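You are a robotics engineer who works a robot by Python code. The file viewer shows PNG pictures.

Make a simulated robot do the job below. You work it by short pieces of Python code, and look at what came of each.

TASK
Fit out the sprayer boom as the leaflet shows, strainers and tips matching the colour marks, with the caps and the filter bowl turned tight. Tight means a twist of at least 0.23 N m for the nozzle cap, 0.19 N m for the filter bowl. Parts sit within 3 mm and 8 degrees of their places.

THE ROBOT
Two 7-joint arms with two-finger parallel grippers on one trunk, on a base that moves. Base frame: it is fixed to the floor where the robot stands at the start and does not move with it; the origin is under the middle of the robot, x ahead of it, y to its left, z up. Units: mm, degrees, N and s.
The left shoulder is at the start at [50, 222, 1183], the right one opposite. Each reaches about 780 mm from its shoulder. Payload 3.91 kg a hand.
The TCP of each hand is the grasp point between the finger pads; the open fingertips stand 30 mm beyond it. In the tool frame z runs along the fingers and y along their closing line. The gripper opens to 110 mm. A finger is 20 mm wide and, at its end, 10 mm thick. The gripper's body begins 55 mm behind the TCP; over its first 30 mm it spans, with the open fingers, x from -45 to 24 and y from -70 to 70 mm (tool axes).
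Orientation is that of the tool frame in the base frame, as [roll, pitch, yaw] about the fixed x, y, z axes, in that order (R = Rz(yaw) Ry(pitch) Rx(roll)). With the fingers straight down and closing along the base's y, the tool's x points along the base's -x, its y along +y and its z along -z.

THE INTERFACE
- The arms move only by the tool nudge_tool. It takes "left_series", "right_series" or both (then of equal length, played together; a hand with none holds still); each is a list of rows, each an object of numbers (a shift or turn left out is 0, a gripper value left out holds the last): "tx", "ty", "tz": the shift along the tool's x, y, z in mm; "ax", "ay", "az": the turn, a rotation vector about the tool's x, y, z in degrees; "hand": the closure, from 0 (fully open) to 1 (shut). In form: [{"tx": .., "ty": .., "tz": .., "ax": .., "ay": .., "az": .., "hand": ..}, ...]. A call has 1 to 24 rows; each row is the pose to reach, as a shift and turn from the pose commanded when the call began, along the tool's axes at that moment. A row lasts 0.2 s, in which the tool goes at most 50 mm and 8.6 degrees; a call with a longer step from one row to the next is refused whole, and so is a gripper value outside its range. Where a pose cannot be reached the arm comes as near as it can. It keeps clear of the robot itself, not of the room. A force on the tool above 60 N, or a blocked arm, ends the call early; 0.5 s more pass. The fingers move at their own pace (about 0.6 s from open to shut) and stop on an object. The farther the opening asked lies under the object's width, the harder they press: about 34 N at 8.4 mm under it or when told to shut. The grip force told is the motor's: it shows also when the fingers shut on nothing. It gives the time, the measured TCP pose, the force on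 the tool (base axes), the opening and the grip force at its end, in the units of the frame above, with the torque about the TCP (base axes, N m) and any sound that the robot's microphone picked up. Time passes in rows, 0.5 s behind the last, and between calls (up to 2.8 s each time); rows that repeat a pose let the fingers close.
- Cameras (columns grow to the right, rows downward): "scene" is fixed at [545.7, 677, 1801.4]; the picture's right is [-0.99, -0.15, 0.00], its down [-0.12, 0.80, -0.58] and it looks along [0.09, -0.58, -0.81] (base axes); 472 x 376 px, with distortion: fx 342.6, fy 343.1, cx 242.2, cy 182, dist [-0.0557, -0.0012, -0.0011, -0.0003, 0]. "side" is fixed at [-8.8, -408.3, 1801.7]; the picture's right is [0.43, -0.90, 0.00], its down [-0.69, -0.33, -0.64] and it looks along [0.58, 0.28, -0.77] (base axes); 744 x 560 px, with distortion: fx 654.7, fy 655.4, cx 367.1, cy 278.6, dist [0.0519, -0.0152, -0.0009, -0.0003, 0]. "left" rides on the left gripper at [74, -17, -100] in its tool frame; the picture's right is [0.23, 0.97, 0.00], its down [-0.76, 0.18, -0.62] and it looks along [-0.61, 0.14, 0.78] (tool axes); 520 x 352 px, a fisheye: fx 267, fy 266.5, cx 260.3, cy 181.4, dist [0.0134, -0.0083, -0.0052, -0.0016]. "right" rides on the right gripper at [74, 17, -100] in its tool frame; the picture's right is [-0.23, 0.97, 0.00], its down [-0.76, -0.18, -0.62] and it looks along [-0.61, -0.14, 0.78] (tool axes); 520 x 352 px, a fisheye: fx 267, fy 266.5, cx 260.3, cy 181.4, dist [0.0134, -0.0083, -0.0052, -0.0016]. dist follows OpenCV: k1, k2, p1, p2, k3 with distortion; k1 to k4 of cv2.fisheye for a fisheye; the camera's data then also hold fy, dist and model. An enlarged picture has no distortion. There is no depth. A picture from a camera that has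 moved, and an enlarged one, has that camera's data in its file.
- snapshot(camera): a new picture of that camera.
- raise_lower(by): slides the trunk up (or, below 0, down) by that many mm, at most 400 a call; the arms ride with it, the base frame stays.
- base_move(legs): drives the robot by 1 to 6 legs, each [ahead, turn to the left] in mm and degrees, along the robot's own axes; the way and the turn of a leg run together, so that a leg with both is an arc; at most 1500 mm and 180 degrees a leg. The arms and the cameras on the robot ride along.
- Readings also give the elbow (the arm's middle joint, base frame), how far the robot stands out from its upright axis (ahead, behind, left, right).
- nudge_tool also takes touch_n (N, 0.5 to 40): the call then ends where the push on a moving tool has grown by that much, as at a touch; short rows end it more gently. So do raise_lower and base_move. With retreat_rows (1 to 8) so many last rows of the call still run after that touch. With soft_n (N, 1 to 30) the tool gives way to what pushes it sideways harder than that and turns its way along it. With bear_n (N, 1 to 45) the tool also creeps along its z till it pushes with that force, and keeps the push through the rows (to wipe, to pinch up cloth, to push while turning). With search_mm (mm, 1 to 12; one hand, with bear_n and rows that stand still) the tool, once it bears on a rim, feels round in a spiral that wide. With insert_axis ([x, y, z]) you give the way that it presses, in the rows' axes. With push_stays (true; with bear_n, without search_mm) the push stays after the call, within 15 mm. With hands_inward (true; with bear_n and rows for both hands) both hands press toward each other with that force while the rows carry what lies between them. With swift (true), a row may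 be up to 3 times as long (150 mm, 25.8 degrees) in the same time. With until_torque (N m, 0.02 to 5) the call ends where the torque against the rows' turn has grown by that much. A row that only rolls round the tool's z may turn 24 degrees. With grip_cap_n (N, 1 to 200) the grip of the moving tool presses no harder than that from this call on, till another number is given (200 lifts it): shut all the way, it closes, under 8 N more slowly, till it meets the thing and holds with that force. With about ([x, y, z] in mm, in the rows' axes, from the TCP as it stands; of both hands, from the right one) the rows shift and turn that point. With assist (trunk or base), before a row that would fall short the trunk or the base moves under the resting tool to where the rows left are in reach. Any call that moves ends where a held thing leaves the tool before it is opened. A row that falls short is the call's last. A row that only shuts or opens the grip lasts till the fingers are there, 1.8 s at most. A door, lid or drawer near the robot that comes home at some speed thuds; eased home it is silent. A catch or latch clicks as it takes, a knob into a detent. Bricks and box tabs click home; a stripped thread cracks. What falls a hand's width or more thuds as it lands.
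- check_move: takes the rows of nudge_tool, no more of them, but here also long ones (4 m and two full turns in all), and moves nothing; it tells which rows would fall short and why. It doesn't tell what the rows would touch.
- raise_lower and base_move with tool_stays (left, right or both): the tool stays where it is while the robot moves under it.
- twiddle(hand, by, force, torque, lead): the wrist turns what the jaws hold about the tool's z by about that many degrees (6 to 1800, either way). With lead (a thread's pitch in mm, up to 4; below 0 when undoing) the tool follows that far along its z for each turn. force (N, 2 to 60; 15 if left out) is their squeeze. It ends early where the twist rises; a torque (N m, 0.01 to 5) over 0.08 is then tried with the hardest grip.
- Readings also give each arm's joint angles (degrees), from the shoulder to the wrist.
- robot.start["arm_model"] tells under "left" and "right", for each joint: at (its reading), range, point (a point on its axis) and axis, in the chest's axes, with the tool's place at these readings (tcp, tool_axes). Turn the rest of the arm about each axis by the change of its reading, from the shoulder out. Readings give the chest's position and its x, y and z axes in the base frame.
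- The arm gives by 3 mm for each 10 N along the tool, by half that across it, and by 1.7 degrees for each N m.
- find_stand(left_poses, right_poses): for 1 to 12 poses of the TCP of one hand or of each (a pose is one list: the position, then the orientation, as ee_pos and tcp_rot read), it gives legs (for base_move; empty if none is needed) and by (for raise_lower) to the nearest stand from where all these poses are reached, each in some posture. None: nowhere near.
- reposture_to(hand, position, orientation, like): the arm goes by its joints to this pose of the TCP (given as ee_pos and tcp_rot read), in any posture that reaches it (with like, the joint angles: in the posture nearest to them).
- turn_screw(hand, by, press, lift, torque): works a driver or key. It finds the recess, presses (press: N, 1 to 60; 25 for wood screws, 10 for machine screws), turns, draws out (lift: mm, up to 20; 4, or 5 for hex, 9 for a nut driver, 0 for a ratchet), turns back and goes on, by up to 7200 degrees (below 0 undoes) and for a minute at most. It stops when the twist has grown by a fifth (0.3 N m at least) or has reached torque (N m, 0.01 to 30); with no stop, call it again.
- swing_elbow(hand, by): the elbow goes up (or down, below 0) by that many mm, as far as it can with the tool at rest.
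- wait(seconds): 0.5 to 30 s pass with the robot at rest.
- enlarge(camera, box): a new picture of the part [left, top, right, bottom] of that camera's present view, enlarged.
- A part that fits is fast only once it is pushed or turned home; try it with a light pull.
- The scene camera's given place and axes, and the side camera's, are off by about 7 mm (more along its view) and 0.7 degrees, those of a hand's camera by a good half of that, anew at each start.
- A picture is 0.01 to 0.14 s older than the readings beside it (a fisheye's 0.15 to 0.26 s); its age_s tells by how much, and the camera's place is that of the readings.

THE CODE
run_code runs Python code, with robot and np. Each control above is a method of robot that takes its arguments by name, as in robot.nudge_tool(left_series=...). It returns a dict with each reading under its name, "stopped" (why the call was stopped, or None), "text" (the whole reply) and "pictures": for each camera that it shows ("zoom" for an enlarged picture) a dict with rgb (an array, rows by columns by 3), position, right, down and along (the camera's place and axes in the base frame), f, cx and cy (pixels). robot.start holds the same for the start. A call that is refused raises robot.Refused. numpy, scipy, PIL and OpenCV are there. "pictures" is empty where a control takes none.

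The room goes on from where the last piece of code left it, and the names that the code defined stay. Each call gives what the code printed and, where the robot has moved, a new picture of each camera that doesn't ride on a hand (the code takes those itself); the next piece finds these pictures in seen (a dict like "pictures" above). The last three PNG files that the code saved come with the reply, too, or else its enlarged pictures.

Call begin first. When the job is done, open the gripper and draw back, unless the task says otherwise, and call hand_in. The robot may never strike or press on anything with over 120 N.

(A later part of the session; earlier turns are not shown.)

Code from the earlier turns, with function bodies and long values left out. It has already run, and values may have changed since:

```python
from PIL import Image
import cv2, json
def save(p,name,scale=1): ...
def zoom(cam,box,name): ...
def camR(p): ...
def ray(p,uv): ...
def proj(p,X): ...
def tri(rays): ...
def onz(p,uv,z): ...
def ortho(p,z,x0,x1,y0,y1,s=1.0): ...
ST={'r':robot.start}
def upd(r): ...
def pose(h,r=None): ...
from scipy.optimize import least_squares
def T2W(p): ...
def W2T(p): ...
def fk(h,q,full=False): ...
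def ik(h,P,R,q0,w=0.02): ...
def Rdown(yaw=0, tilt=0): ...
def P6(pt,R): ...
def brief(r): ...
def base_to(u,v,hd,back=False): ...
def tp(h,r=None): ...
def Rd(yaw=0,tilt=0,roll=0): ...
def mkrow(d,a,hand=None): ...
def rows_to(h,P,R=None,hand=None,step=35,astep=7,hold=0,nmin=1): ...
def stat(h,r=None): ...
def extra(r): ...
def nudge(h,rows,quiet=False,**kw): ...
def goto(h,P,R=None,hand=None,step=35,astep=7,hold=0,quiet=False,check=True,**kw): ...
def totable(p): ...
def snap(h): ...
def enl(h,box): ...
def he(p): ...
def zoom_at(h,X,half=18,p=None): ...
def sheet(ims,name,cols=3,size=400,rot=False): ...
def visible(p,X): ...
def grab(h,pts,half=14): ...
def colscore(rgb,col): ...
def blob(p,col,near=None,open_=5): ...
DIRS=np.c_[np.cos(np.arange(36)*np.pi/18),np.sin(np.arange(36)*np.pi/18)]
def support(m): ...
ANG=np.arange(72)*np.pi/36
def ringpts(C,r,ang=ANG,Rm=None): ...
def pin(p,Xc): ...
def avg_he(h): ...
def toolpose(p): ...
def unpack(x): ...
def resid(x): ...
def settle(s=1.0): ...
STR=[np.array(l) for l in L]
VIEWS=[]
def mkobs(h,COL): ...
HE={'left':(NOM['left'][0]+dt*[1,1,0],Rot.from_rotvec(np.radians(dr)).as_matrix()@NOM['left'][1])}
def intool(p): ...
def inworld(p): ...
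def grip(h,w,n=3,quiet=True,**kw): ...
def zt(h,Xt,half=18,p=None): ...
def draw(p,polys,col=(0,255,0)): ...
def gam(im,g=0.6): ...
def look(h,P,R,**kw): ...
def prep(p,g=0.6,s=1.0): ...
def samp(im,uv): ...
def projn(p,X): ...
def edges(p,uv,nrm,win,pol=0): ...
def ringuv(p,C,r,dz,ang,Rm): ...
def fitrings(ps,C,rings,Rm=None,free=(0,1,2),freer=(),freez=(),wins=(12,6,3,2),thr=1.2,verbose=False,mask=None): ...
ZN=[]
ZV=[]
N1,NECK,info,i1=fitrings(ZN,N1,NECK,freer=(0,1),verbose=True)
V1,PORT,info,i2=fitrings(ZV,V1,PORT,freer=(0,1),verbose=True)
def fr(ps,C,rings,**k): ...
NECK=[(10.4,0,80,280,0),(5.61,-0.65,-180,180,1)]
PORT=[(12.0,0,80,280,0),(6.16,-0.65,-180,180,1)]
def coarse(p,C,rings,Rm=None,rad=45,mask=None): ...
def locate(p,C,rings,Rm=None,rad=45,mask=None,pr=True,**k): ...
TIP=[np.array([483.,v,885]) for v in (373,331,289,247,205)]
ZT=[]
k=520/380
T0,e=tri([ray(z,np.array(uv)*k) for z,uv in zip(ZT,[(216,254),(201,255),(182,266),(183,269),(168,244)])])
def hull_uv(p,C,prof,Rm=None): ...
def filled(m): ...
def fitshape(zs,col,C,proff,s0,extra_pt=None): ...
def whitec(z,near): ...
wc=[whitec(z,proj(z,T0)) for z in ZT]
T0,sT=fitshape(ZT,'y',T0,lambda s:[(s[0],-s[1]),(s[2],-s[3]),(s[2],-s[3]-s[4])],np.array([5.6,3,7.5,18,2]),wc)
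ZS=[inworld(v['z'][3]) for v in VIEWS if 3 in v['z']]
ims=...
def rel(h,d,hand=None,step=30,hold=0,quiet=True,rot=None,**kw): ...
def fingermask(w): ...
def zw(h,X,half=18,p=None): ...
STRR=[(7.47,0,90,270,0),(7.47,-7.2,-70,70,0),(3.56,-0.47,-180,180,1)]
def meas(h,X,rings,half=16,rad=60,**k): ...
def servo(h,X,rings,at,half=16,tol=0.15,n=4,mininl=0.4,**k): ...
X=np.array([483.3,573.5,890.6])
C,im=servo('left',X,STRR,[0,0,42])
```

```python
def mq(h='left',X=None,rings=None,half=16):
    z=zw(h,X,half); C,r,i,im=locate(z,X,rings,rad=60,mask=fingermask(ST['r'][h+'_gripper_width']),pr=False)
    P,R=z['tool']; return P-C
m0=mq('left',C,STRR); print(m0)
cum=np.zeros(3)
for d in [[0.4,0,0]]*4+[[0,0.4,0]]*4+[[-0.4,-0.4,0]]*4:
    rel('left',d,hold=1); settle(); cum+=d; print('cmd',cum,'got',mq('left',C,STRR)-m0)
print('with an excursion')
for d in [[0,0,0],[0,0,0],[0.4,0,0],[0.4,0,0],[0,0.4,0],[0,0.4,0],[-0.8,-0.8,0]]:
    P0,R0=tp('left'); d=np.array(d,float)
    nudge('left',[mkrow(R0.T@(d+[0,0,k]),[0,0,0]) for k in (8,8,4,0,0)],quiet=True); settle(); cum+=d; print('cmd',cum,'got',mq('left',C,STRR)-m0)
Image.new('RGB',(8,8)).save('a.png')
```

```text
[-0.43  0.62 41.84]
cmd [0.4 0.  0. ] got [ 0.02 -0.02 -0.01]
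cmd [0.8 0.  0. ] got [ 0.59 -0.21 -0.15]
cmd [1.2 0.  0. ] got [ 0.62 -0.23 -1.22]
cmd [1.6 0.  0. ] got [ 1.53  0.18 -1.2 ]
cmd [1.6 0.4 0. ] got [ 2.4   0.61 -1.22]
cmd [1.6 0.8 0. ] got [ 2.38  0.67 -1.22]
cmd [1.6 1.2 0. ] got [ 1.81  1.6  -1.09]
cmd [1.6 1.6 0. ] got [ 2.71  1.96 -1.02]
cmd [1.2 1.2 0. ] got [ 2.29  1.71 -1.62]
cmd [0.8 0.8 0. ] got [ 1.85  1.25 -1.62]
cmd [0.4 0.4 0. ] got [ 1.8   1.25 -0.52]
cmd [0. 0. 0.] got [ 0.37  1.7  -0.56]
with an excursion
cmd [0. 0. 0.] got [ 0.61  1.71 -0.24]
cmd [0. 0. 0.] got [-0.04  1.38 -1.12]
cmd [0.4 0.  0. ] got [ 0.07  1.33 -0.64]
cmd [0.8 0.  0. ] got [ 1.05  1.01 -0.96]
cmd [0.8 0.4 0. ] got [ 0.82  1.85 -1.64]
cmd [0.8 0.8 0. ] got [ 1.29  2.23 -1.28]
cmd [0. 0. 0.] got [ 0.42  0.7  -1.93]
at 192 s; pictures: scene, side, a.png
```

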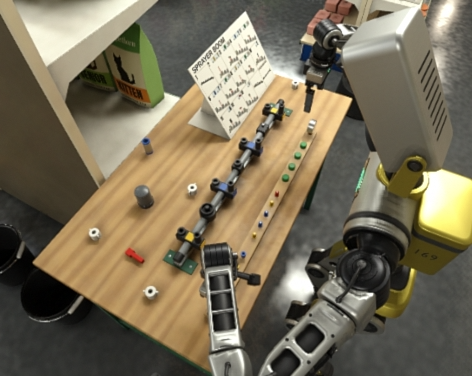

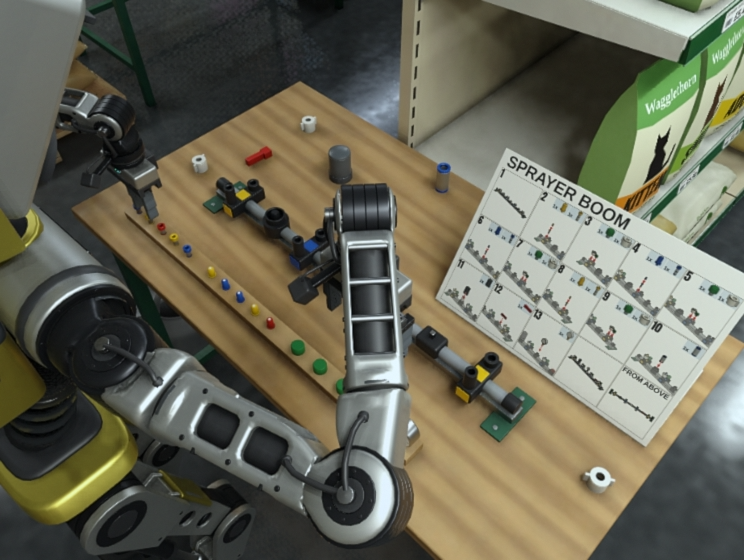

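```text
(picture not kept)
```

```python
def servo(h,X,rings,at,half=16,tol=0.4,ztol=0.8,n=5,mininl=0.35,**k):
    for it in range(n):
        C,P,R,i,im=meas(h,X,rings,half,**k); X=C
        if i['inl']<mininl: sheet([im],'a.png',size=520); raise RuntimeError('bad fit')
        at=np.array(at,float); a=R@np.array([at[0],at[1],30.]) - np.array([0,0,at[2]-30])
        d=C-P-a
        if np.linalg.norm(d[:2])<tol and abs(d[2])<ztol or it==n-1: break
        rel(h,d*(1 if np.linalg.norm(d)>1.5 else 0.75),hold=1); settle()
    print('  left over',d); return C,im,d
C,im,d=servo('left',C,STRR,[0,0,36])
rel('left',d*[0,0,1]+[0,0,-12.4],step=5,hold=1,touch_n=5); settle()
C,im,d=servo('left',C,STRR,[0,0,23.6])
r=grip('left',0,n=8,grip_cap_n=18,quiet=False); settle()
C2,P,R,i,im2=meas('left',C,STRR)
sheet([im,im2],'a.png',size=450)
```

```text
meas [484.71 573.9  888.83] tool [ 0.01 -1.64 39.91] {'inl': 0.65, 'med': 0.13}
  meas [484.14 573.58 889.99] tool [-1.26  0.14 36.8 ] {'inl': 0.74, 'med': 0.14}
  meas [483.86 573.03 889.76] tool [ 0.5  -0.71 35.84] {'inl': 0.7, 'med': 0.17}
  meas [484.41 574.01 889.84] tool [ 1.13  0.75 35.81] {'inl': 0.66, 'med': 0.15}
  meas [482.9  573.34 890.54] tool [ 0.71 -0.18 35.7 ] {'inl': 0.69, 'med': 0.11}
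  left over [-0.7  -0.14  0.3 ]
  meas [483.01 572.77 890.39] tool [-0.88 -0.29 23.26] {'inl': 0.67, 'med': 0.14}
  meas [483.68 574.29 890.21] tool [-0.41  0.62 24.26] {'inl': 0.71, 'med': 0.15}
  meas [484.04 574.15 890.05] tool [ 0.56  0.21 24.21] {'inl': 0.73, 'med': 0.13}
  meas [484.09 574.11 890.  ] tool [ 0.5   0.16 24.26] {'inl': 0.7, 'med': 0.16}
  meas [483.64 573.24 889.8 ] tool [-0.42  0.62 23.28] {'inl': 0.66, 'med': 0.11}
  left over [0.4  0.57 0.32]
left P=[484.05 573.41 914.  ] yaw=0.3 tilt=0.1 roll=0.4 F=[ 0.13 -0.06 -0.4 ] T=[-0.02  0.02  0.03] w=14.0 g=16.0 q=[68, 71, -86, 127, -106, 82, -124] stop=None
  meas [483.75 572.78 889.66] tool [-0.52  0.16 23.43] {'inl': 0.36, 'med': 0.28}
at 210 s; pictures: scene, side, a.png
```

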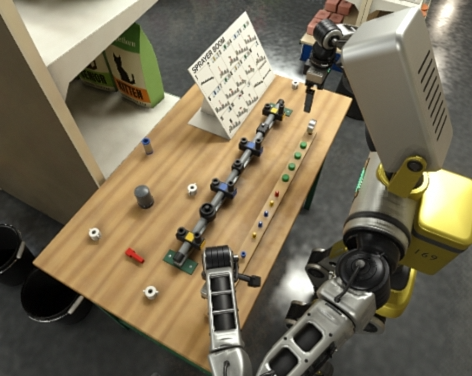

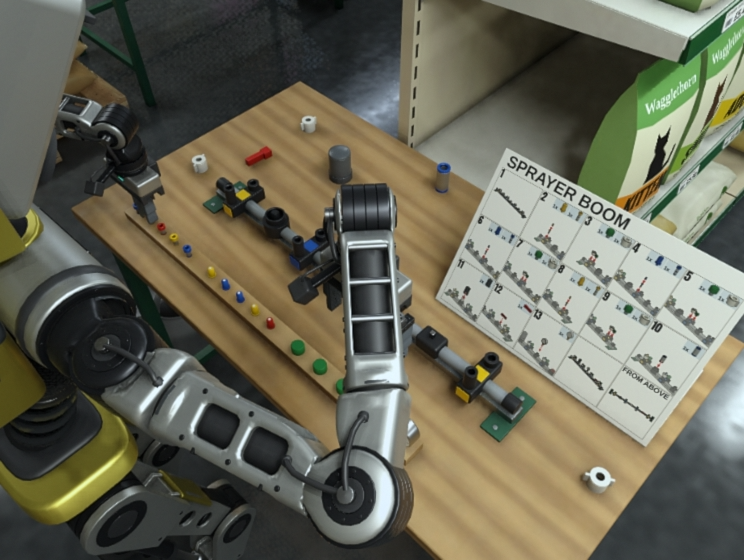

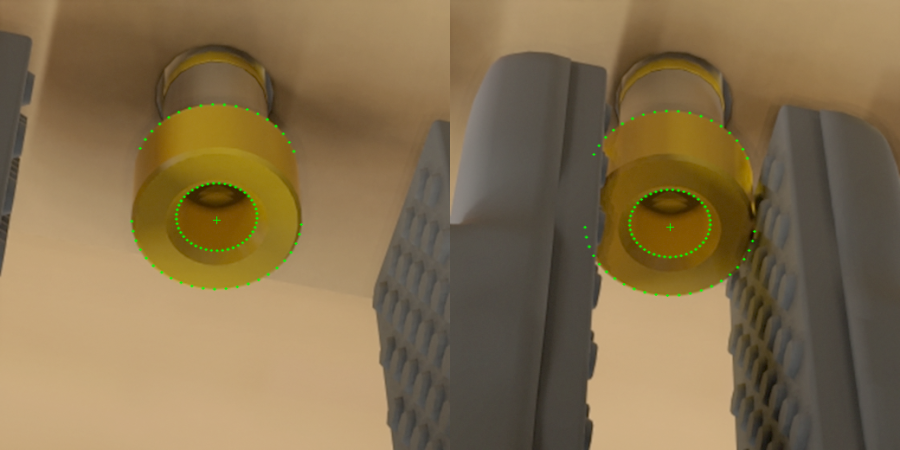

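```python
rel('left',[0,0,25],step=4,quiet=False); rel('left',[0,0,50]); settle()
UP=np.diag([1.,-1,-1])
def zT(h,Xt,half=18):
    z=zt(h,Xt,half); q=intool(z); q['raw']=z; return q
def fmaskT(w):
    def m(p,X):
        o=HE[p['h']][0]; Xt=np.atleast_2d(X); ok=np.ones(len(Xt),bool)
        for s in np.linspace(0.3,0.999,120):
            q=o+(Xt-o)*s; th=np.where(q[:,2]>5,11,18); wx=np.where(q[:,2]>5,12,14)
            ok&=~((np.abs(q[:,0])<wx)&(q[:,2]<30.7)&(np.abs(q[:,1])>w/2-0.6)&(np.abs(q[:,1])<w/2+th))
        return ok
    return m
z=zT('left',[0,0,40],20)
Ct,r,i,im=locate(z,[-0.5,0.1,23.4],STRR,Rm=UP,mask=fmaskT(14),rad=20)
q=dict(z); q['rgb']=gam(z['rgb'])
im2=draw(q,[ringpts(Ct+[0,0,dz],5,np.linspace(-1.7,1.7,30)) for dz in (15,20,25,30,35)])
sheet([q,im2],'a.png',size=520)
```

```text
left P=[483.8 572.9 938.2] yaw=0.4 tilt=0.1 roll=0.4 F=[-0.25 -1.14 -0.7 ] T=[ 0.03 -0.02 -0.02] w=14.0 g=16.2 q=[71, 72, -84, 128, -102, 85, -124] stop=None
[-0.6   0.15 23.54] [(7.47, 0.0), (7.47, -7.2), (3.56, -0.47)] {'inl': 0.51, 'med': 0.11}
at 213 s; pictures: scene, side, a.png
```

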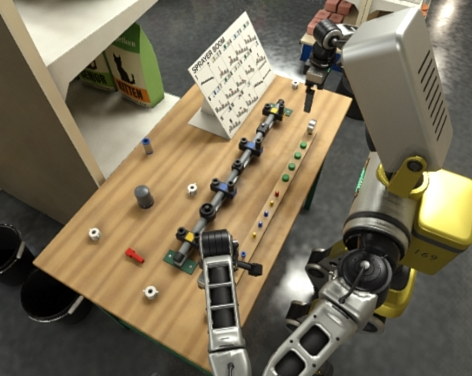

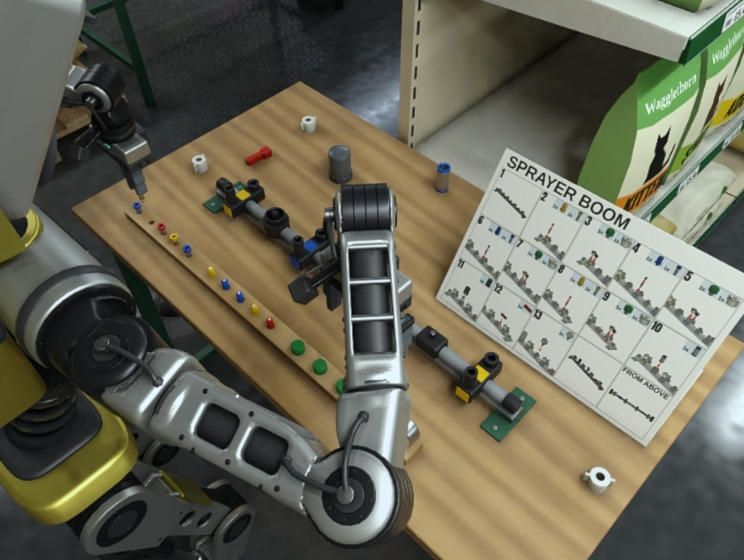

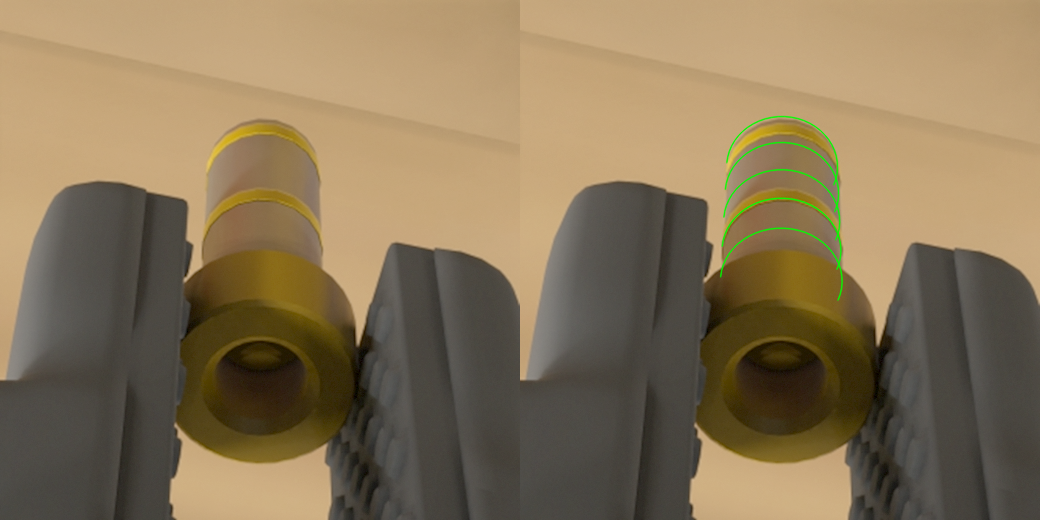

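```python
HELD={'left':None,'right':None}   # (x,y,[(r,z0,z1),..]) in the tool frame
def occl(h,w,Xt):
    o=HE[h][0]; ok=np.ones(len(Xt),bool)
    for s in np.linspace(0.3,0.995,160):
        q=o+(Xt-o)*s; th=np.where(q[:,2]>5,11,18); wx=np.where(q[:,2]>5,12,14)
        ok&=~((np.abs(q[:,0])<wx)&(q[:,2]<30.7)&(np.abs(q[:,1])>w/2-0.6)&(np.abs(q[:,1])<w/2+th))
        if HELD[h]:
            x,y,cy=HELD[h]; rr=np.hypot(q[:,0]-x,q[:,1]-y)
            for r,z0,z1 in cy: ok&=~((rr<r+0.5)&(q[:,2]>z0-0.5)&(q[:,2]<z1+0.5))
    return ok
def fingermask(w):
    def m(p,X):
        P,R=p['tool']; return occl(p['h'],w,(np.atleast_2d(X)-P)@R)
    return m
HELD['left']=(Ct[0],Ct[1],[(7.5,Ct[2]-0.6,Ct[2]+7.4),(5,Ct[2],Ct[2]+35)])
N1=np.array([615.3,475.2,939.4])
goto('left',[483,573,1035],Rd(0),quiet=True)
goto('left',N1+[0,0,90],Rd(0),hold=1); settle()
NECK=[(10.4,0,60,300,0),(5.61,-0.65,-180,180,1)]
C,im,d=servo('left',N1,NECK,[Ct[0],Ct[1],85],n=2)
rel('left',d*[0,0,1]+[0,0,-17],step=6,hold=1); settle()
C,im2,d=servo('left',C,NECK,[Ct[0],Ct[1],68],mininl=0.25,rad=25)
sheet([im,im2],'a.png',size=450)
```

```text
left P=[ 619.78  473.96 1028.  ] yaw=-0.2 tilt=0.1 roll=0.1 F=[-0.57  0.44 -0.2 ] T=[ 0.01 -0.02 -0.01] w=14.0 g=15.4 q=[85, 40, -79, 97, -93, 99, -125] stop=None
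  meas [614.9  474.56 939.85] tool [ 4.31  0.18 89.04] {'inl': 0.83, 'med': 0.07}
  meas [614.54 474.86 940.13] tool [-0.33  0.2  84.82] {'inl': 0.77, 'med': 0.07}
  left over [-0.25  0.13  0.18]
  meas [616.08 474.76 939.59] tool [-1.56 -0.9  68.26] {'inl': 0.52, 'med': 0.1}
  meas [615.26 475.16 939.89] tool [-1.07  0.   68.18] {'inl': 0.49, 'med': 0.07}
  meas [615.04 474.49 938.87] tool [-1.5   1.36 68.16] {'inl': 0.45, 'med': 0.07}
  meas [614.46 475.07 938.94] tool [-2.24 -0.   67.29] {'inl': 0.41, 'med': 0.08}
  meas [615.34 474.15 939.41] tool [ 0.03 -0.01 67.23] {'inl': 0.51, 'med': 0.08}
  left over [-0.61 -0.11  0.77]
at 226 s; pictures: scene, side, a.png
```

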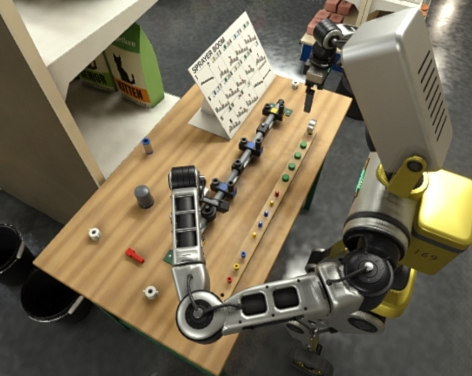

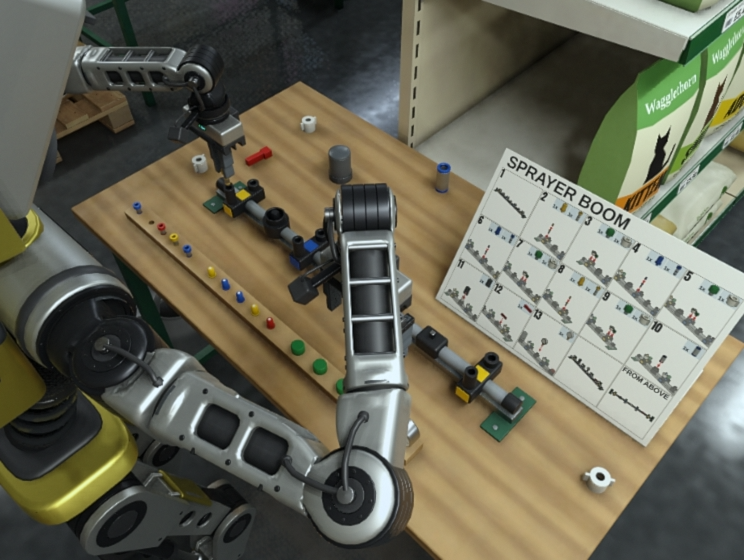

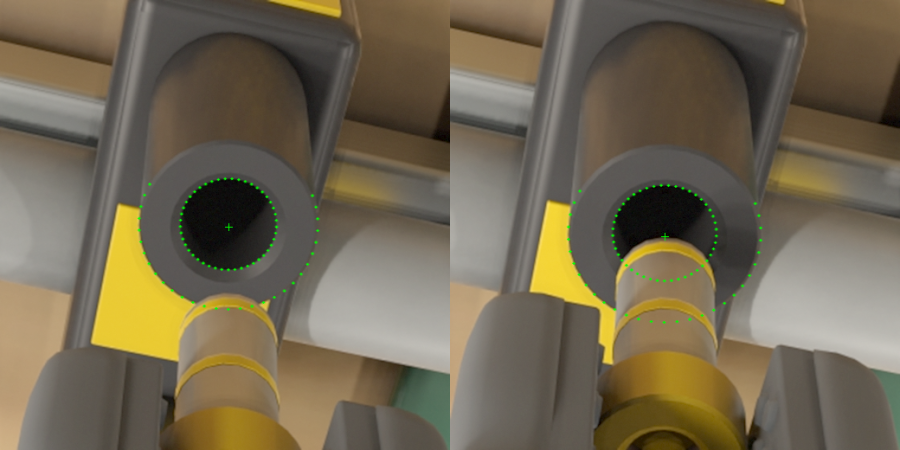

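```python
r=rel('left',d*[0.5,0.5,0]+[0,0,-16],step=2,touch_n=3,quiet=False); settle(0.5)
z1=zT('left',[0,0,42],22)
if not r['stopped']:
    r=rel('left',[0,0,-23],step=2,touch_n=5,quiet=False); print(r['text'])
settle(); stat('left')
z2=zT('left',[0,0,35],22)
sheet([gam(z1['rgb']),gam(z2['rgb'])],'a.png',size=450)
```

```text
left P=[615.51 475.71 991.7 ] yaw=-0.2 tilt=-0.0 roll=0.1 F=[ 0.41 -0.28 -0.3 ] T=[-0.02  0.02 -0.02] w=14.0 g=15.3 q=[81, 41, -81, 98, -96, 95, -125] stop=None
left P=[614.94 474.25 969.3 ] yaw=-0.2 tilt=0.1 roll=0.1 F=[-0.79  0.47  2.6 ] T=[-0.01  0.03  0.03] w=14.0 g=15.5 q=[79, 41, -82, 98, -98, 92, -125] stop=None
time: 231.8
left_ee_pos: [733.2, 255.9, 969.3]
left_tcp_rot: [179.9, 0.1, 161.4]
left_wrist_force: [-0.6, 0.7, 2.6]
left_torque: [0.0, 0.03, 0.03]
left_gripper_width: 14.0
left_finger_force: 15.5
left_joint angles: [79.1, 40.6, -81.8, 98.0, -98.1, 92.3, -124.7]
left_elbow: [636.8, 524.9, 1149.3]
right_ee_pos: [445.3, -180.5, 1120.0]
right_tcp_rot: [179.8, 0.1, 161.7]
right_wrist_force: [0.5, -0.9, 0.6]
right_torque: [-0.01, -0.01, -0.01]
right_gripper_width: 110.0
right_finger_force: 0.1
right_joint angles: [100.8, 81.1, -76.2, 124.4, -74.0, 108.7, -132.8]
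right_elbow: [200.2, -293.1, 1211.8]
left joints allow a turn about the tool's z of: [40.0, -300.0]
trunk travel left (down, up): [-435.0, 48.0]
robot x, y, heading: [244.2, 228.1, -17.2]
stands out: [507.0, 293.0, 466.0, 577.0]
chest position: [243.2, 228.7, 1192.7]
chest axes: [[0.955, -0.2965, 0.0003], [0.2965, 0.955, 0.0], [-0.0003, 0.0001, 1.0]]
left P=[614.91 474.35 969.3 ] yaw=-0.2 tilt=0.1 roll=0.0 F=[-0.32  0.32  2.7 ] T=[-0.03  0.04  0.02] w=14.0 g=15.1 q=[79, 41, -82, 98, -98, 92, -125] stop=None
at 233 s; pictures: scene, side, a.png
```

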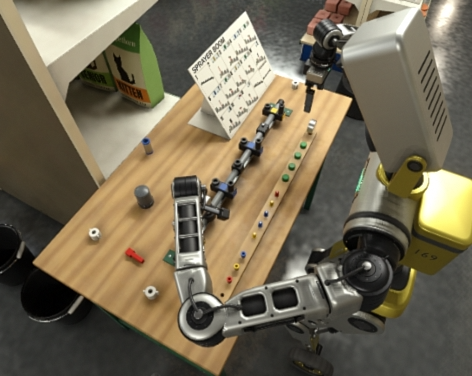

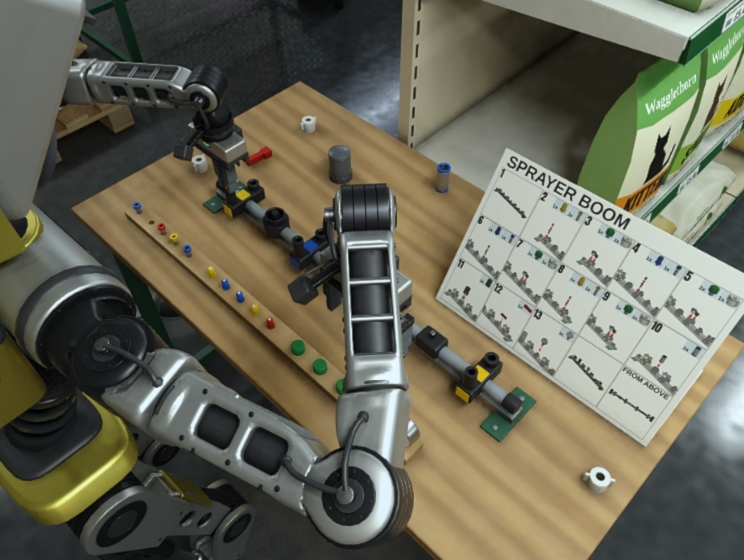

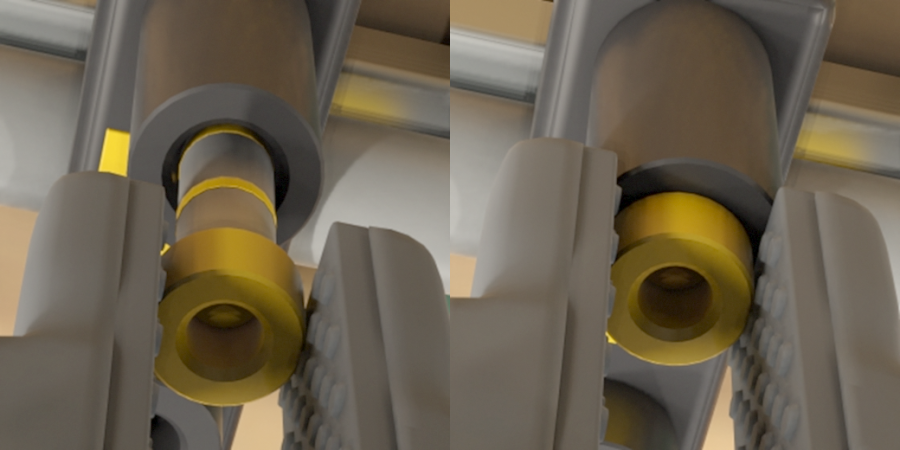

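```python
r=rel('left',[0,0,-1.5],step=0.7,hold=2,quiet=False)
r=rel('left',[0,0,1.5],step=1,hold=1,quiet=False)
grip('left',34,n=4); HELD['left']=None
rel('left',[0,0,25],step=8,hold=1); settle()
S1,P,R,i,im=meas('left',N1+[0,0,7.8],STRR)
z=zw('left',N1,22)
Cn,r_,i,im2=locate(z,N1,[(10.4,0,-100,100,0)],rad=15)
sheet([im,im2],'a.png',size=450)
```

```text
left P=[614.91 474.35 969.3 ] yaw=-0.2 tilt=0.2 roll=0.0 F=[ 1.3 -0.1  4.3] T=[ 0.04  0.03 -0.01] w=14.0 g=15.1 q=[79, 41, -82, 98, -98, 92, -125] stop=None
left P=[614.62 473.62 969.7 ] yaw=-0.2 tilt=-0.0 roll=0.1 F=[ 0.47 -1.11  0.6 ] T=[-0.05 -0.01 -0.01] w=14.0 g=15.0 q=[79, 41, -82, 98, -98, 92, -125] stop=None
  meas [614.89 474.95 947.15] tool [-0.5  -0.04 47.06] {'inl': 0.8, 'med': 0.12}
[614.86 474.83 939.63] [(10.4, 0.0)] {'inl': 0.68, 'med': 0.1}
Traceback (most recent call last):
  File "code34", line 9, in <module>
    sheet([im,im2],'a.png',size=450)
    ~~~~~^^^^^^^^^^^^^^^^^^^^^^^^^^^
  File "code14", line 18, in sheet
    s=size/max(i.shape[:2]); i=cv2.resize(np.ascontiguousarray(i),None,fx=s,fy=s,interpolation=cv2.INTER_AREA if s<1 else cv2.INTER_CUBIC)
                               ~~~~~~~~~~^^^^^^^^^^^^^^^^^^^^^^^^^^^^^^^^^^^^^^^^^^^^^^^^^^^^^^^^^^^^^^^^^^^^^^^^^^^^^^^^^^^^^^^^^^^^^^^^^
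cv2.error: OpenCV(4.12.0) /io/opencv/modules/imgproc/src/resize.cpp:3845: error: (-215:Assertion failed) !dsize.empty() in function 'resize'
at 238 s; pictures: scene, side, 623_zoom.png, 625_zoom.png
```

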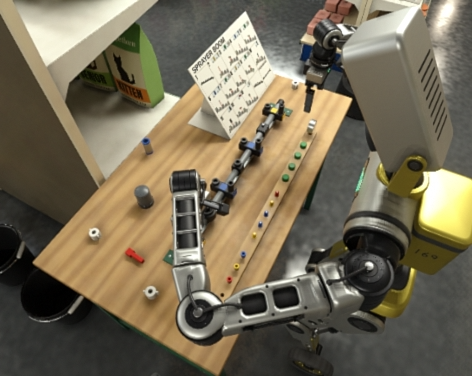

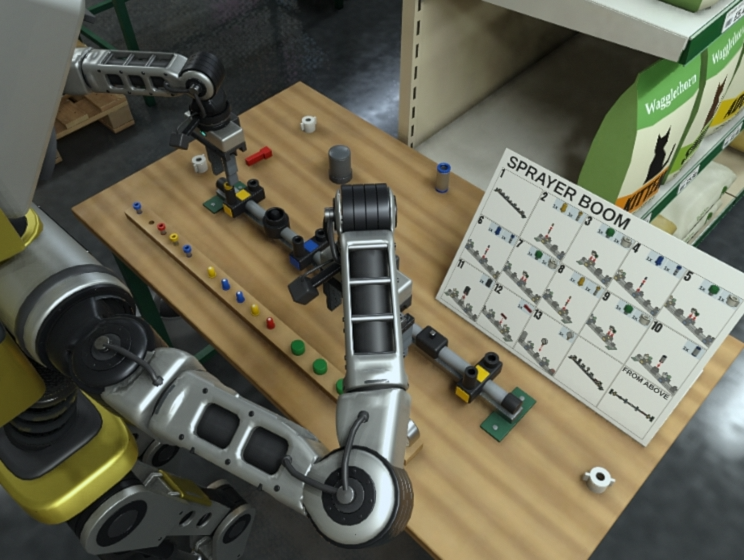

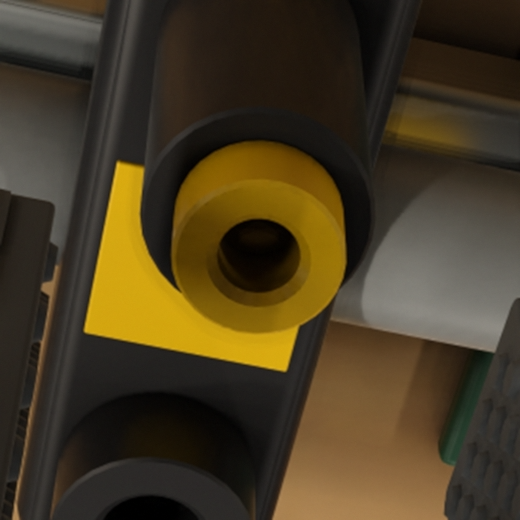

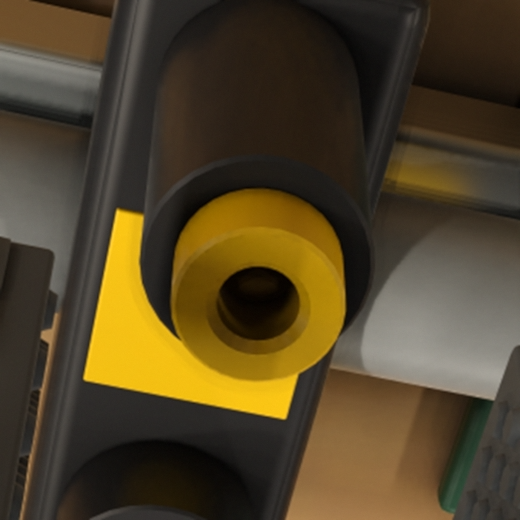

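```python
for z in ZT[:5]:
    C,r_,i,im=locate(z,T0,[(7.52,-20.45,-80,80,0),(5.88,-2.85,90,270,0),(2.15,0,-180,180,0)],freer=(2,))
TIPR=[(7.52,-20.45,-80,80,0),(5.88,-2.85,90,270,0),(r_[2][0],0,-180,180,0)]
goto('left',[560,420,1020],Rd(0),quiet=True)
goto('left',T0+[0,0,80],Rd(0),quiet=True)
goto('left',T0+[0,0,40],Rd(0),hold=1); settle()
C,im,d=servo('left',T0,TIPR,[0,0,36],n=3,tol=0.6,half=20)
rel('left',d*[0.5,0.5,1]+[0,0,-21.5],step=5,hold=1,touch_n=5); settle()
C,im2,d=servo('left',C,TIPR,[0,0,14.5],tol=0.5,half=20,rad=25)
sheet([im,im2],'a.png',size=450)
```

```text
[483.49 375.97 890.63] [(7.52, -20.45), (5.88, -2.85), (2.16, 0.0)] {'inl': 0.51, 'med': 0.24}
[482.46 374.91 890.4 ] [(7.52, -20.45), (5.88, -2.85), (2.16, 0.0)] {'inl': 0.65, 'med': 0.1}
[483.09 375.14 890.17] [(7.52, -20.45), (5.88, -2.85), (2.09, 0.0)] {'inl': 0.75, 'med': 0.11}
[483.03 376.34 888.55] [(7.52, -20.45), (5.88, -2.85), (2.21, 0.0)] {'inl': 0.53, 'med': 0.13}
[483.   375.73 889.88] [(7.52, -20.45), (5.88, -2.85), (2.16, 0.0)] {'inl': 0.52, 'med': 0.14}
left P=[483.2  376.05 927.9 ] yaw=-0.3 tilt=-0.4 roll=-0.1 F=[ 0.1   0.35 -0.3 ] T=[ 0.01 -0.01  0.  ] w=33.8 g=0.0 q=[74, 32, -90, 121, -105, 90, -92] stop=None
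  meas [483.15 375.76 889.5 ] tool [-0.07 -0.86 39.39] {'inl': 0.45, 'med': 0.15}
  meas [482.74 375.12 889.16] tool [ 1.35 -0.97 35.88] {'inl': 0.5, 'med': 0.17}
  meas [483.09 375.09 889.46] tool [ 0.89  0.41 35.9 ] {'inl': 0.49, 'med': 0.18}
  left over [-0.92  0.39  0.11]
  meas [482.62 375.48 888.4 ] tool [ 1.19  0.72 15.17] {'inl': 0.57, 'med': 0.22}
  meas [482.53 375.52 889.62] tool [ 0.91 -0.22 14.88] {'inl': 0.52, 'med': 0.18}
  meas [482.65 375.45 889.04] tool [ 0.12  0.25 13.75] {'inl': 0.57, 'med': 0.18}
  left over [-0.02  0.28  0.75]
at 251 s; pictures: scene, side, a.png
```

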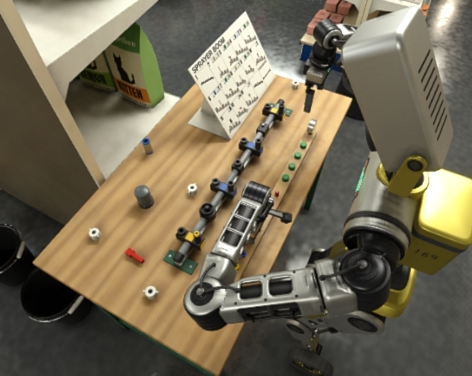

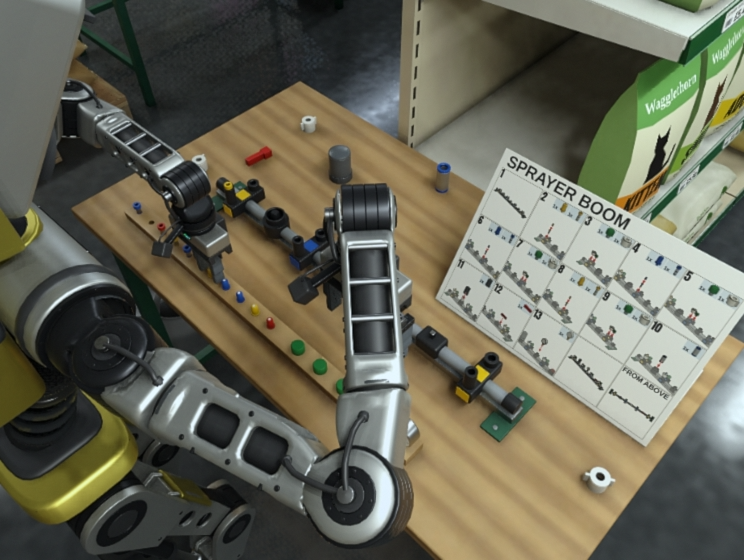

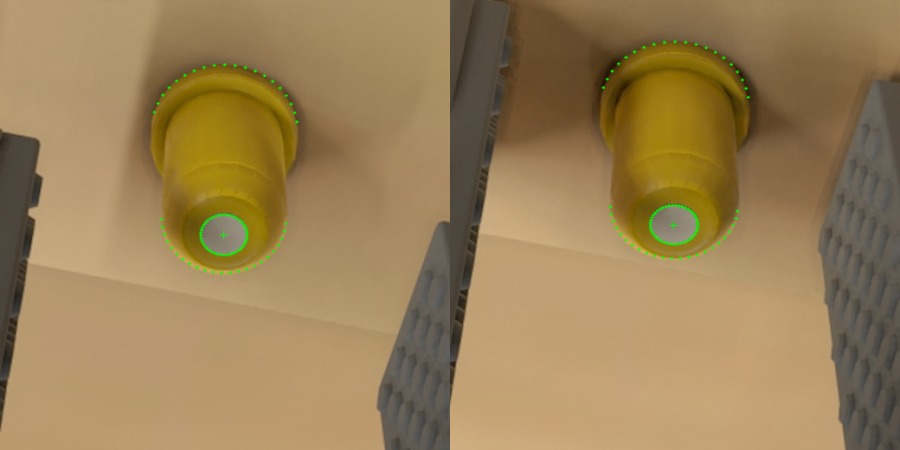

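```python
def held_meas(h,Ct,rings,half=20,cz=8,rad=25,**k):
    z=zT(h,np.array(Ct)+[0,0,cz],half)
    C,r,i,im=locate(z,Ct,rings,Rm=UP,mask=fmaskT(ST['r'][h+'_gripper_width']),rad=rad,pr=False,**k); print('  held',C,i); return C,im[0]
grip('left',0,n=8,grip_cap_n=18,quiet=False)
rel('left',[0,0,15],step=4,quiet=False); rel('left',[0,0,40]); settle()
Ct,im=held_meas('left',[0.1,0.1,13.75],TIPR)
HELD['left']=(Ct[0],Ct[1],[(5.9,Ct[2],Ct[2]+18),(7.5,Ct[2]+17.8,Ct[2]+20.5)])
goto('left',[483,376,1010],Rd(0),quiet=True)
goto('left',S1+[0,0,66],Rd(0),hold=1); settle()
C,im2,d=servo('left',S1,STRR,[Ct[0],Ct[1],Ct[2]+20.5+22],n=3,mininl=0.25)
sheet([im,im2],'a.png',size=450)
```

```text
left P=[483.42 375.07 902.7 ] yaw=-0.3 tilt=-0.3 roll=-0.1 F=[-0.51  0.25  0.3 ] T=[ 0.02 -0.    0.01] w=10.6 g=16.3 q=[72, 32, -92, 120, -109, 87, -93] stop=None
left P=[483.17 376.14 918.8 ] yaw=-0.3 tilt=-0.3 roll=-0.1 F=[-0.51 -0.06  0.  ] T=[0.   0.02 0.01] w=10.6 g=17.4 q=[73, 32, -91, 121, -107, 89, -92] stop=None
  held [-0.47  0.26 14.52] {'inl': 0.51, 'med': 0.16}
left P=[ 613.17  476.09 1013.8 ] yaw=-0.4 tilt=-0.2 roll=-0.0 F=[-0.25 -0.51  0.5 ] T=[0.02 0.01 0.  ] w=10.6 g=16.4 q=[84, 41, -80, 98, -94, 97, -125] stop=None
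  meas [614.76 474.84 947.17] tool [-1.37 -0.69 66.84] {'inl': 0.69, 'med': 0.14}
  meas [615.1  474.75 947.06] tool [ 1.29  0.85 56.93] {'inl': 0.67, 'med': 0.13}
  meas [614.45 475.06 946.93] tool [-0.78  0.2  55.39] {'inl': 0.51, 'med': 0.11}
  left over [ 0.23 -0.09  1.62]
at 263 s; pictures: scene, side, a.png
```

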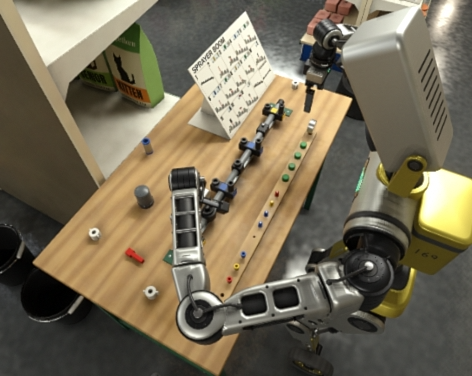

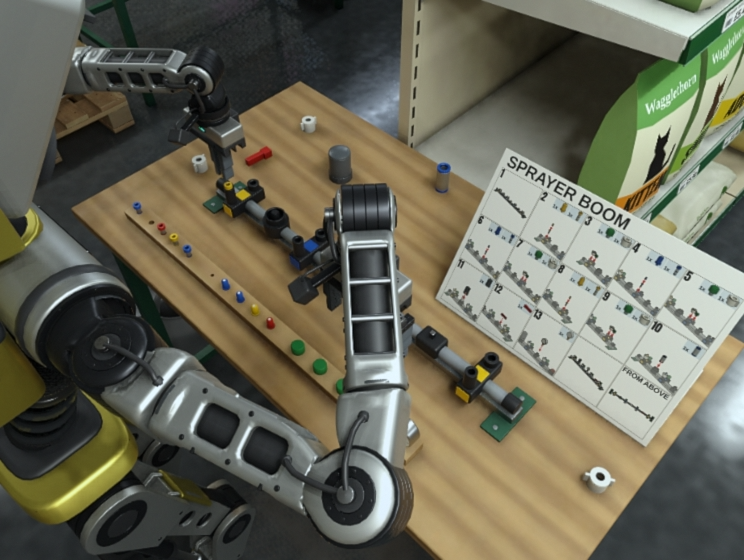

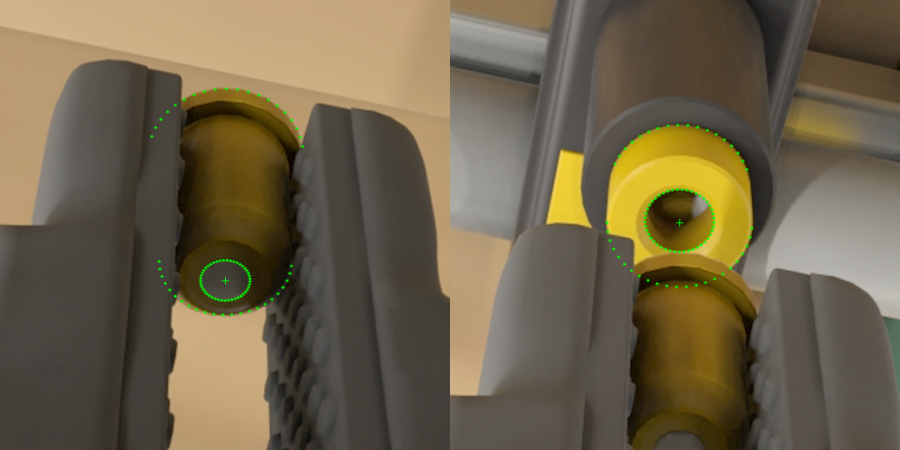

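```python
r=rel('left',[0.4,-0.1,-10],step=2.5,touch_n=3,hold=1,quiet=False); settle(0.7)
C,P,R,i,im=meas('left',C,STRR,rad=20)
r=rel('left',[0,0,-12.5],step=1,touch_n=3,quiet=False); settle(); stat('left')
z=zT('left',[0,0,35],24)
Cs,r_,i,im2=locate(z,[0,0,35.5+7.5],[(10.4,0,-100,100,0)],Rm=UP,mask=fmaskT(10.6),rad=30)
Ct2,im3=held_meas('left',Ct,TIPR)
sheet([im,im2[0],im3],'a.png',size=400)
```

```text
left P=[613.36 473.3  993.  ] yaw=-0.3 tilt=-0.1 roll=-0.1 F=[-0.09  0.6   0.7 ] T=[0.01 0.03 0.05] w=10.6 g=16.5 q=[82, 41, -81, 99, -96, 94, -124] stop=None
  meas [614.38 475.07 947.56] tool [-1.27  0.68 46.43] {'inl': 0.29, 'med': 0.08}
left P=[613.2  475.68 981.3 ] yaw=-0.3 tilt=-0.0 roll=-0.1 F=[-0.35 -0.54  1.4 ] T=[-0.01  0.01 -0.01] w=10.6 g=16.3 q=[80, 41, -82, 98, -97, 93, -125] stop=None
left P=[613.2  475.68 981.3 ] yaw=-0.3 tilt=-0.0 roll=-0.1 F=[0.06 0.44 2.3 ] T=[-0.02  0.03  0.03] w=10.6 g=16.9 q=[80, 41, -82, 98, -97, 93, -125] stop=None
[-4.53  0.51 47.55] [(10.4, 0.0)] {'inl': 0.32, 'med': 0.09}
  held [ 0.35  0.11 13.28] {'inl': 0.47, 'med': 0.24}
at 269 s; pictures: scene, side, a.png
```

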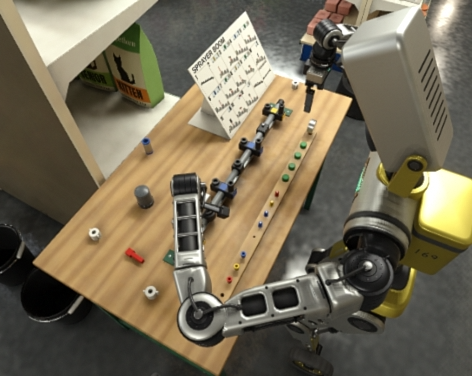

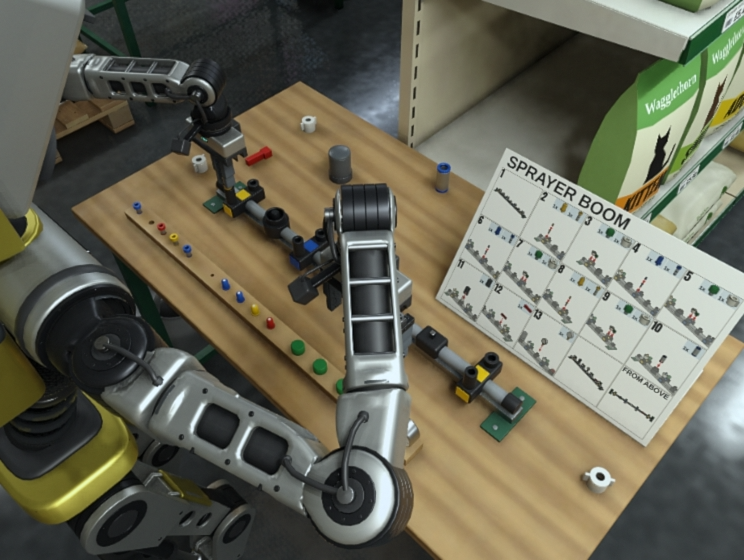

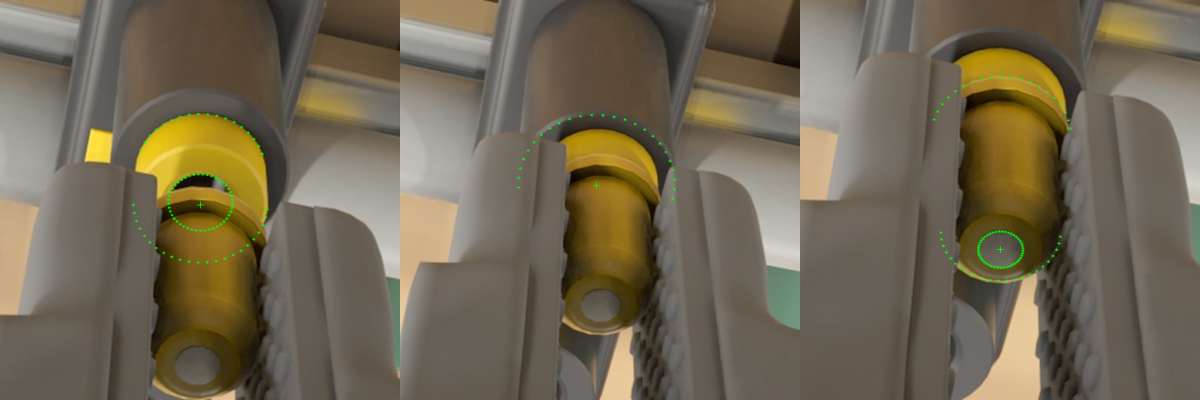

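```python
def press_release(h,push=1.5,w=34,up=25):
    rel(h,[0,0,-push],step=0.7,hold=2,quiet=False)
    rel(h,[0,0,push],step=1,hold=1,quiet=False)
    grip(h,w,n=4); HELD[h]=None
    rel(h,[0,0,up],step=8,hold=1); settle()
press_release('left',up=30)
T1,P,R,i,im=meas('left',S1+[0,0,21],TIPR,half=24)
goto('left',[615,475,1040],Rd(0),quiet=True)
CA=np.array([668,668,872.])
p1=look('left',[640,660,990],Rd(0),hand=0); a1=zw('left',CA,32,p1)
p2=look('left',[668,640,990],Rd(90)); a2=zw('left',CA,32,p2)
sheet([im,a1,a2],'a.png',size=420)
```

```text
left P=[613.84 475.36 981.5 ] yaw=-0.3 tilt=-0.1 roll=-0.2 F=[-1.93  0.1   4.6 ] T=[-0.02  0.05 -0.01] w=10.6 g=16.3 q=[80, 41, -82, 98, -97, 93, -125] stop=None
left P=[613.77 475.23 981.5 ] yaw=-0.3 tilt=-0.1 roll=-0.1 F=[0.41 0.66 0.5 ] T=[ 0.04 -0.01  0.01] w=10.6 g=16.3 q=[80, 41, -82, 98, -97, 93, -125] stop=None
  meas [612.06 474.65 970.15] tool [-0.03 -0.47 40.71] {'inl': 0.69, 'med': 0.42}
left P=[641.36 655.56 991.9 ] yaw=-0.3 tilt=-0.2 roll=-0.3 F=[-0.51  0.25  0.9 ] T=[-0.03  0.01  0.02] w=109.7 g=0.0 q=[80, 58, -78, 85, -95, 93, -155] stop=None
left P=[665.51 641.88 988.1 ] yaw=90.2 tilt=-0.2 roll=-0.0 F=[-0.25 -0.82  0.  ] T=[ 0.01  0.   -0.02] w=109.7 g=0.0 q=[78, 52, -76, 78, -98, 93, -66] stop=None
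at 282 s; pictures: scene, side, a.png
```

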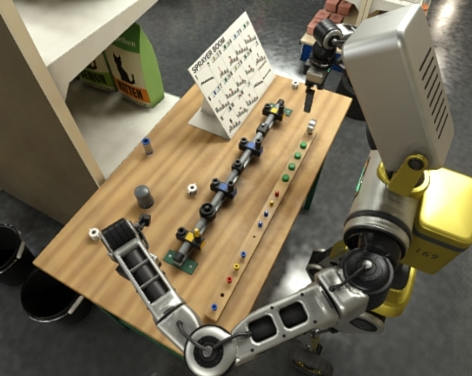

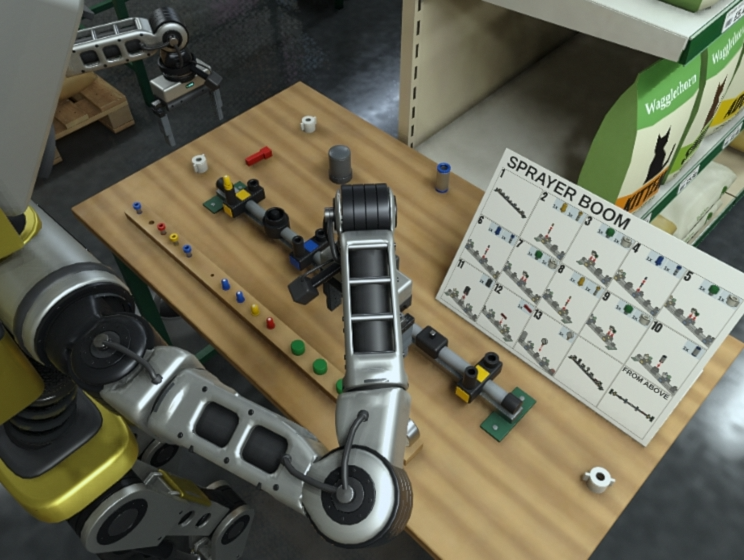

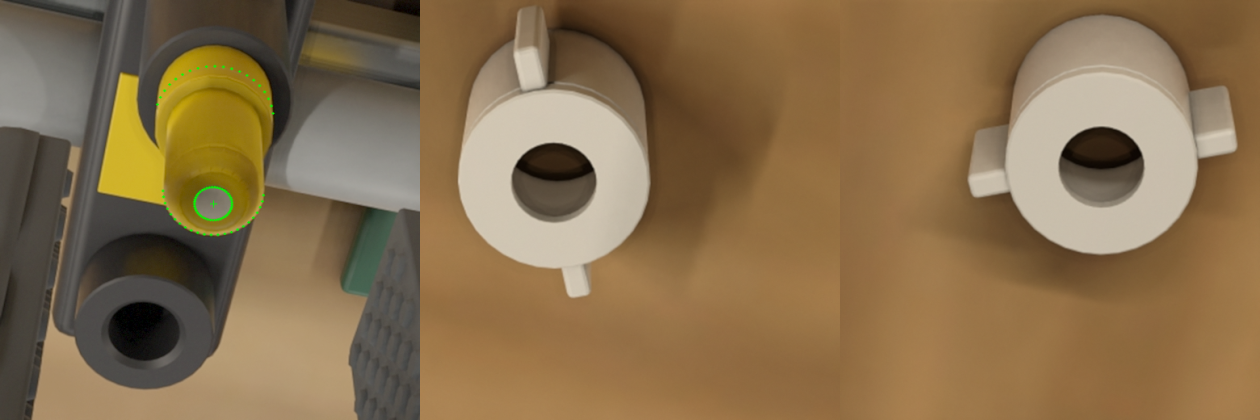

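```python
k=520/420
CA,e=tri([ray(a1,np.array([554-420,182])*k),ray(a2,np.array([1101-840,167])*k)]); print(CA,e)
for uv in [(459,180),(512,182)]: print(np.linalg.norm(onz(a1,np.array([uv[0]-420,uv[1]])*k,CA[2])-CA))
for u1,u2 in [((532,11),(1233,150)),((578,294),(971,192))]:
    X,e=tri([ray(a1,np.array([u1[0]-420,u1[1]])*k),ray(a2,np.array([u2[0]-840,u2[1]])*k)]); print(X-CA,e)
ZC=[a1,a2]
for P,yaw in [([668,668,960],135),([668,668,960],180),([668,668,960],45),([630,668,940],0)]:
    p=look('left',P,Rd(yaw),quiet=True); ZC.append(zw('left',CA-[0,0,8],30,p))
ims=[]
for z in ZC:
    C,r_,i,im=locate(z,CA,[(6.9,0,-180,180,1)],free=(0,1),freer=(0,))
    C,r_,i,im=fr(z,C,[r_[0],(15.5,-0.6,100,260,0),(15.5,-25,-60,60,0)],free=(0,1),freer=(0,1),freez=(2,),wins=(12,6,3,2)); ims+=im
sheet(ims,'a.png',size=400)
```

```text
[662.59 655.23 876.97] [0.4 0.4]
14.785056768440292
6.691613815133302
[-21.18  -6.36  -6.61] [2.6 2.6]
[18.41  8.04  0.  ] [0.79 0.79]
[664.23 655.15 873.31] [(6.61, 0.0)] {'inl': 0.81, 'med': 0.1}
[664.24 655.15 873.31] [(6.61, 0.0), (15.0, -0.6), (15.5, -23.51)] {'inl': 0.7, 'med': 0.13}
[662.41 657.25 873.47] [(6.59, 0.0)] {'inl': 0.9, 'med': 0.06}
[662.42 657.25 873.47] [(6.59, 0.0), (14.98, -0.6), (15.5, -23.34)] {'inl': 0.77, 'med': 0.09}
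[661.31 656.49 873.31] [(6.58, 0.0)] {'inl': 0.9, 'med': 0.08}
[661.31 656.49 873.31] [(6.58, 0.0), (14.94, -0.6), (15.5, -23.03)] {'inl': 0.8, 'med': 0.11}
[660.77 655.65 873.28] [(6.6, 0.0)] {'inl': 0.77, 'med': 0.09}
[660.77 655.65 873.28] [(6.61, 0.0), (14.96, -0.6), (15.5, -23.36)] {'inl': 0.71, 'med': 0.12}
[663.06 657.3  873.41] [(6.62, 0.0)] {'inl': 0.86, 'med': 0.1}
[663.06 657.3  873.41] [(6.62, 0.0), (15.02, -0.6), (15.5, -23.1)] {'inl': 0.81, 'med': 0.11}
[664.2  656.38 873.11] [(6.67, 0.0)] {'inl': 0.84, 'med': 0.1}
[664.2  656.37 873.11] [(6.67, 0.0), (15.15, -0.6), (15.5, -24.54)] {'inl': 0.73, 'med': 0.13}
at 296 s; pictures: scene, side, a.png
```

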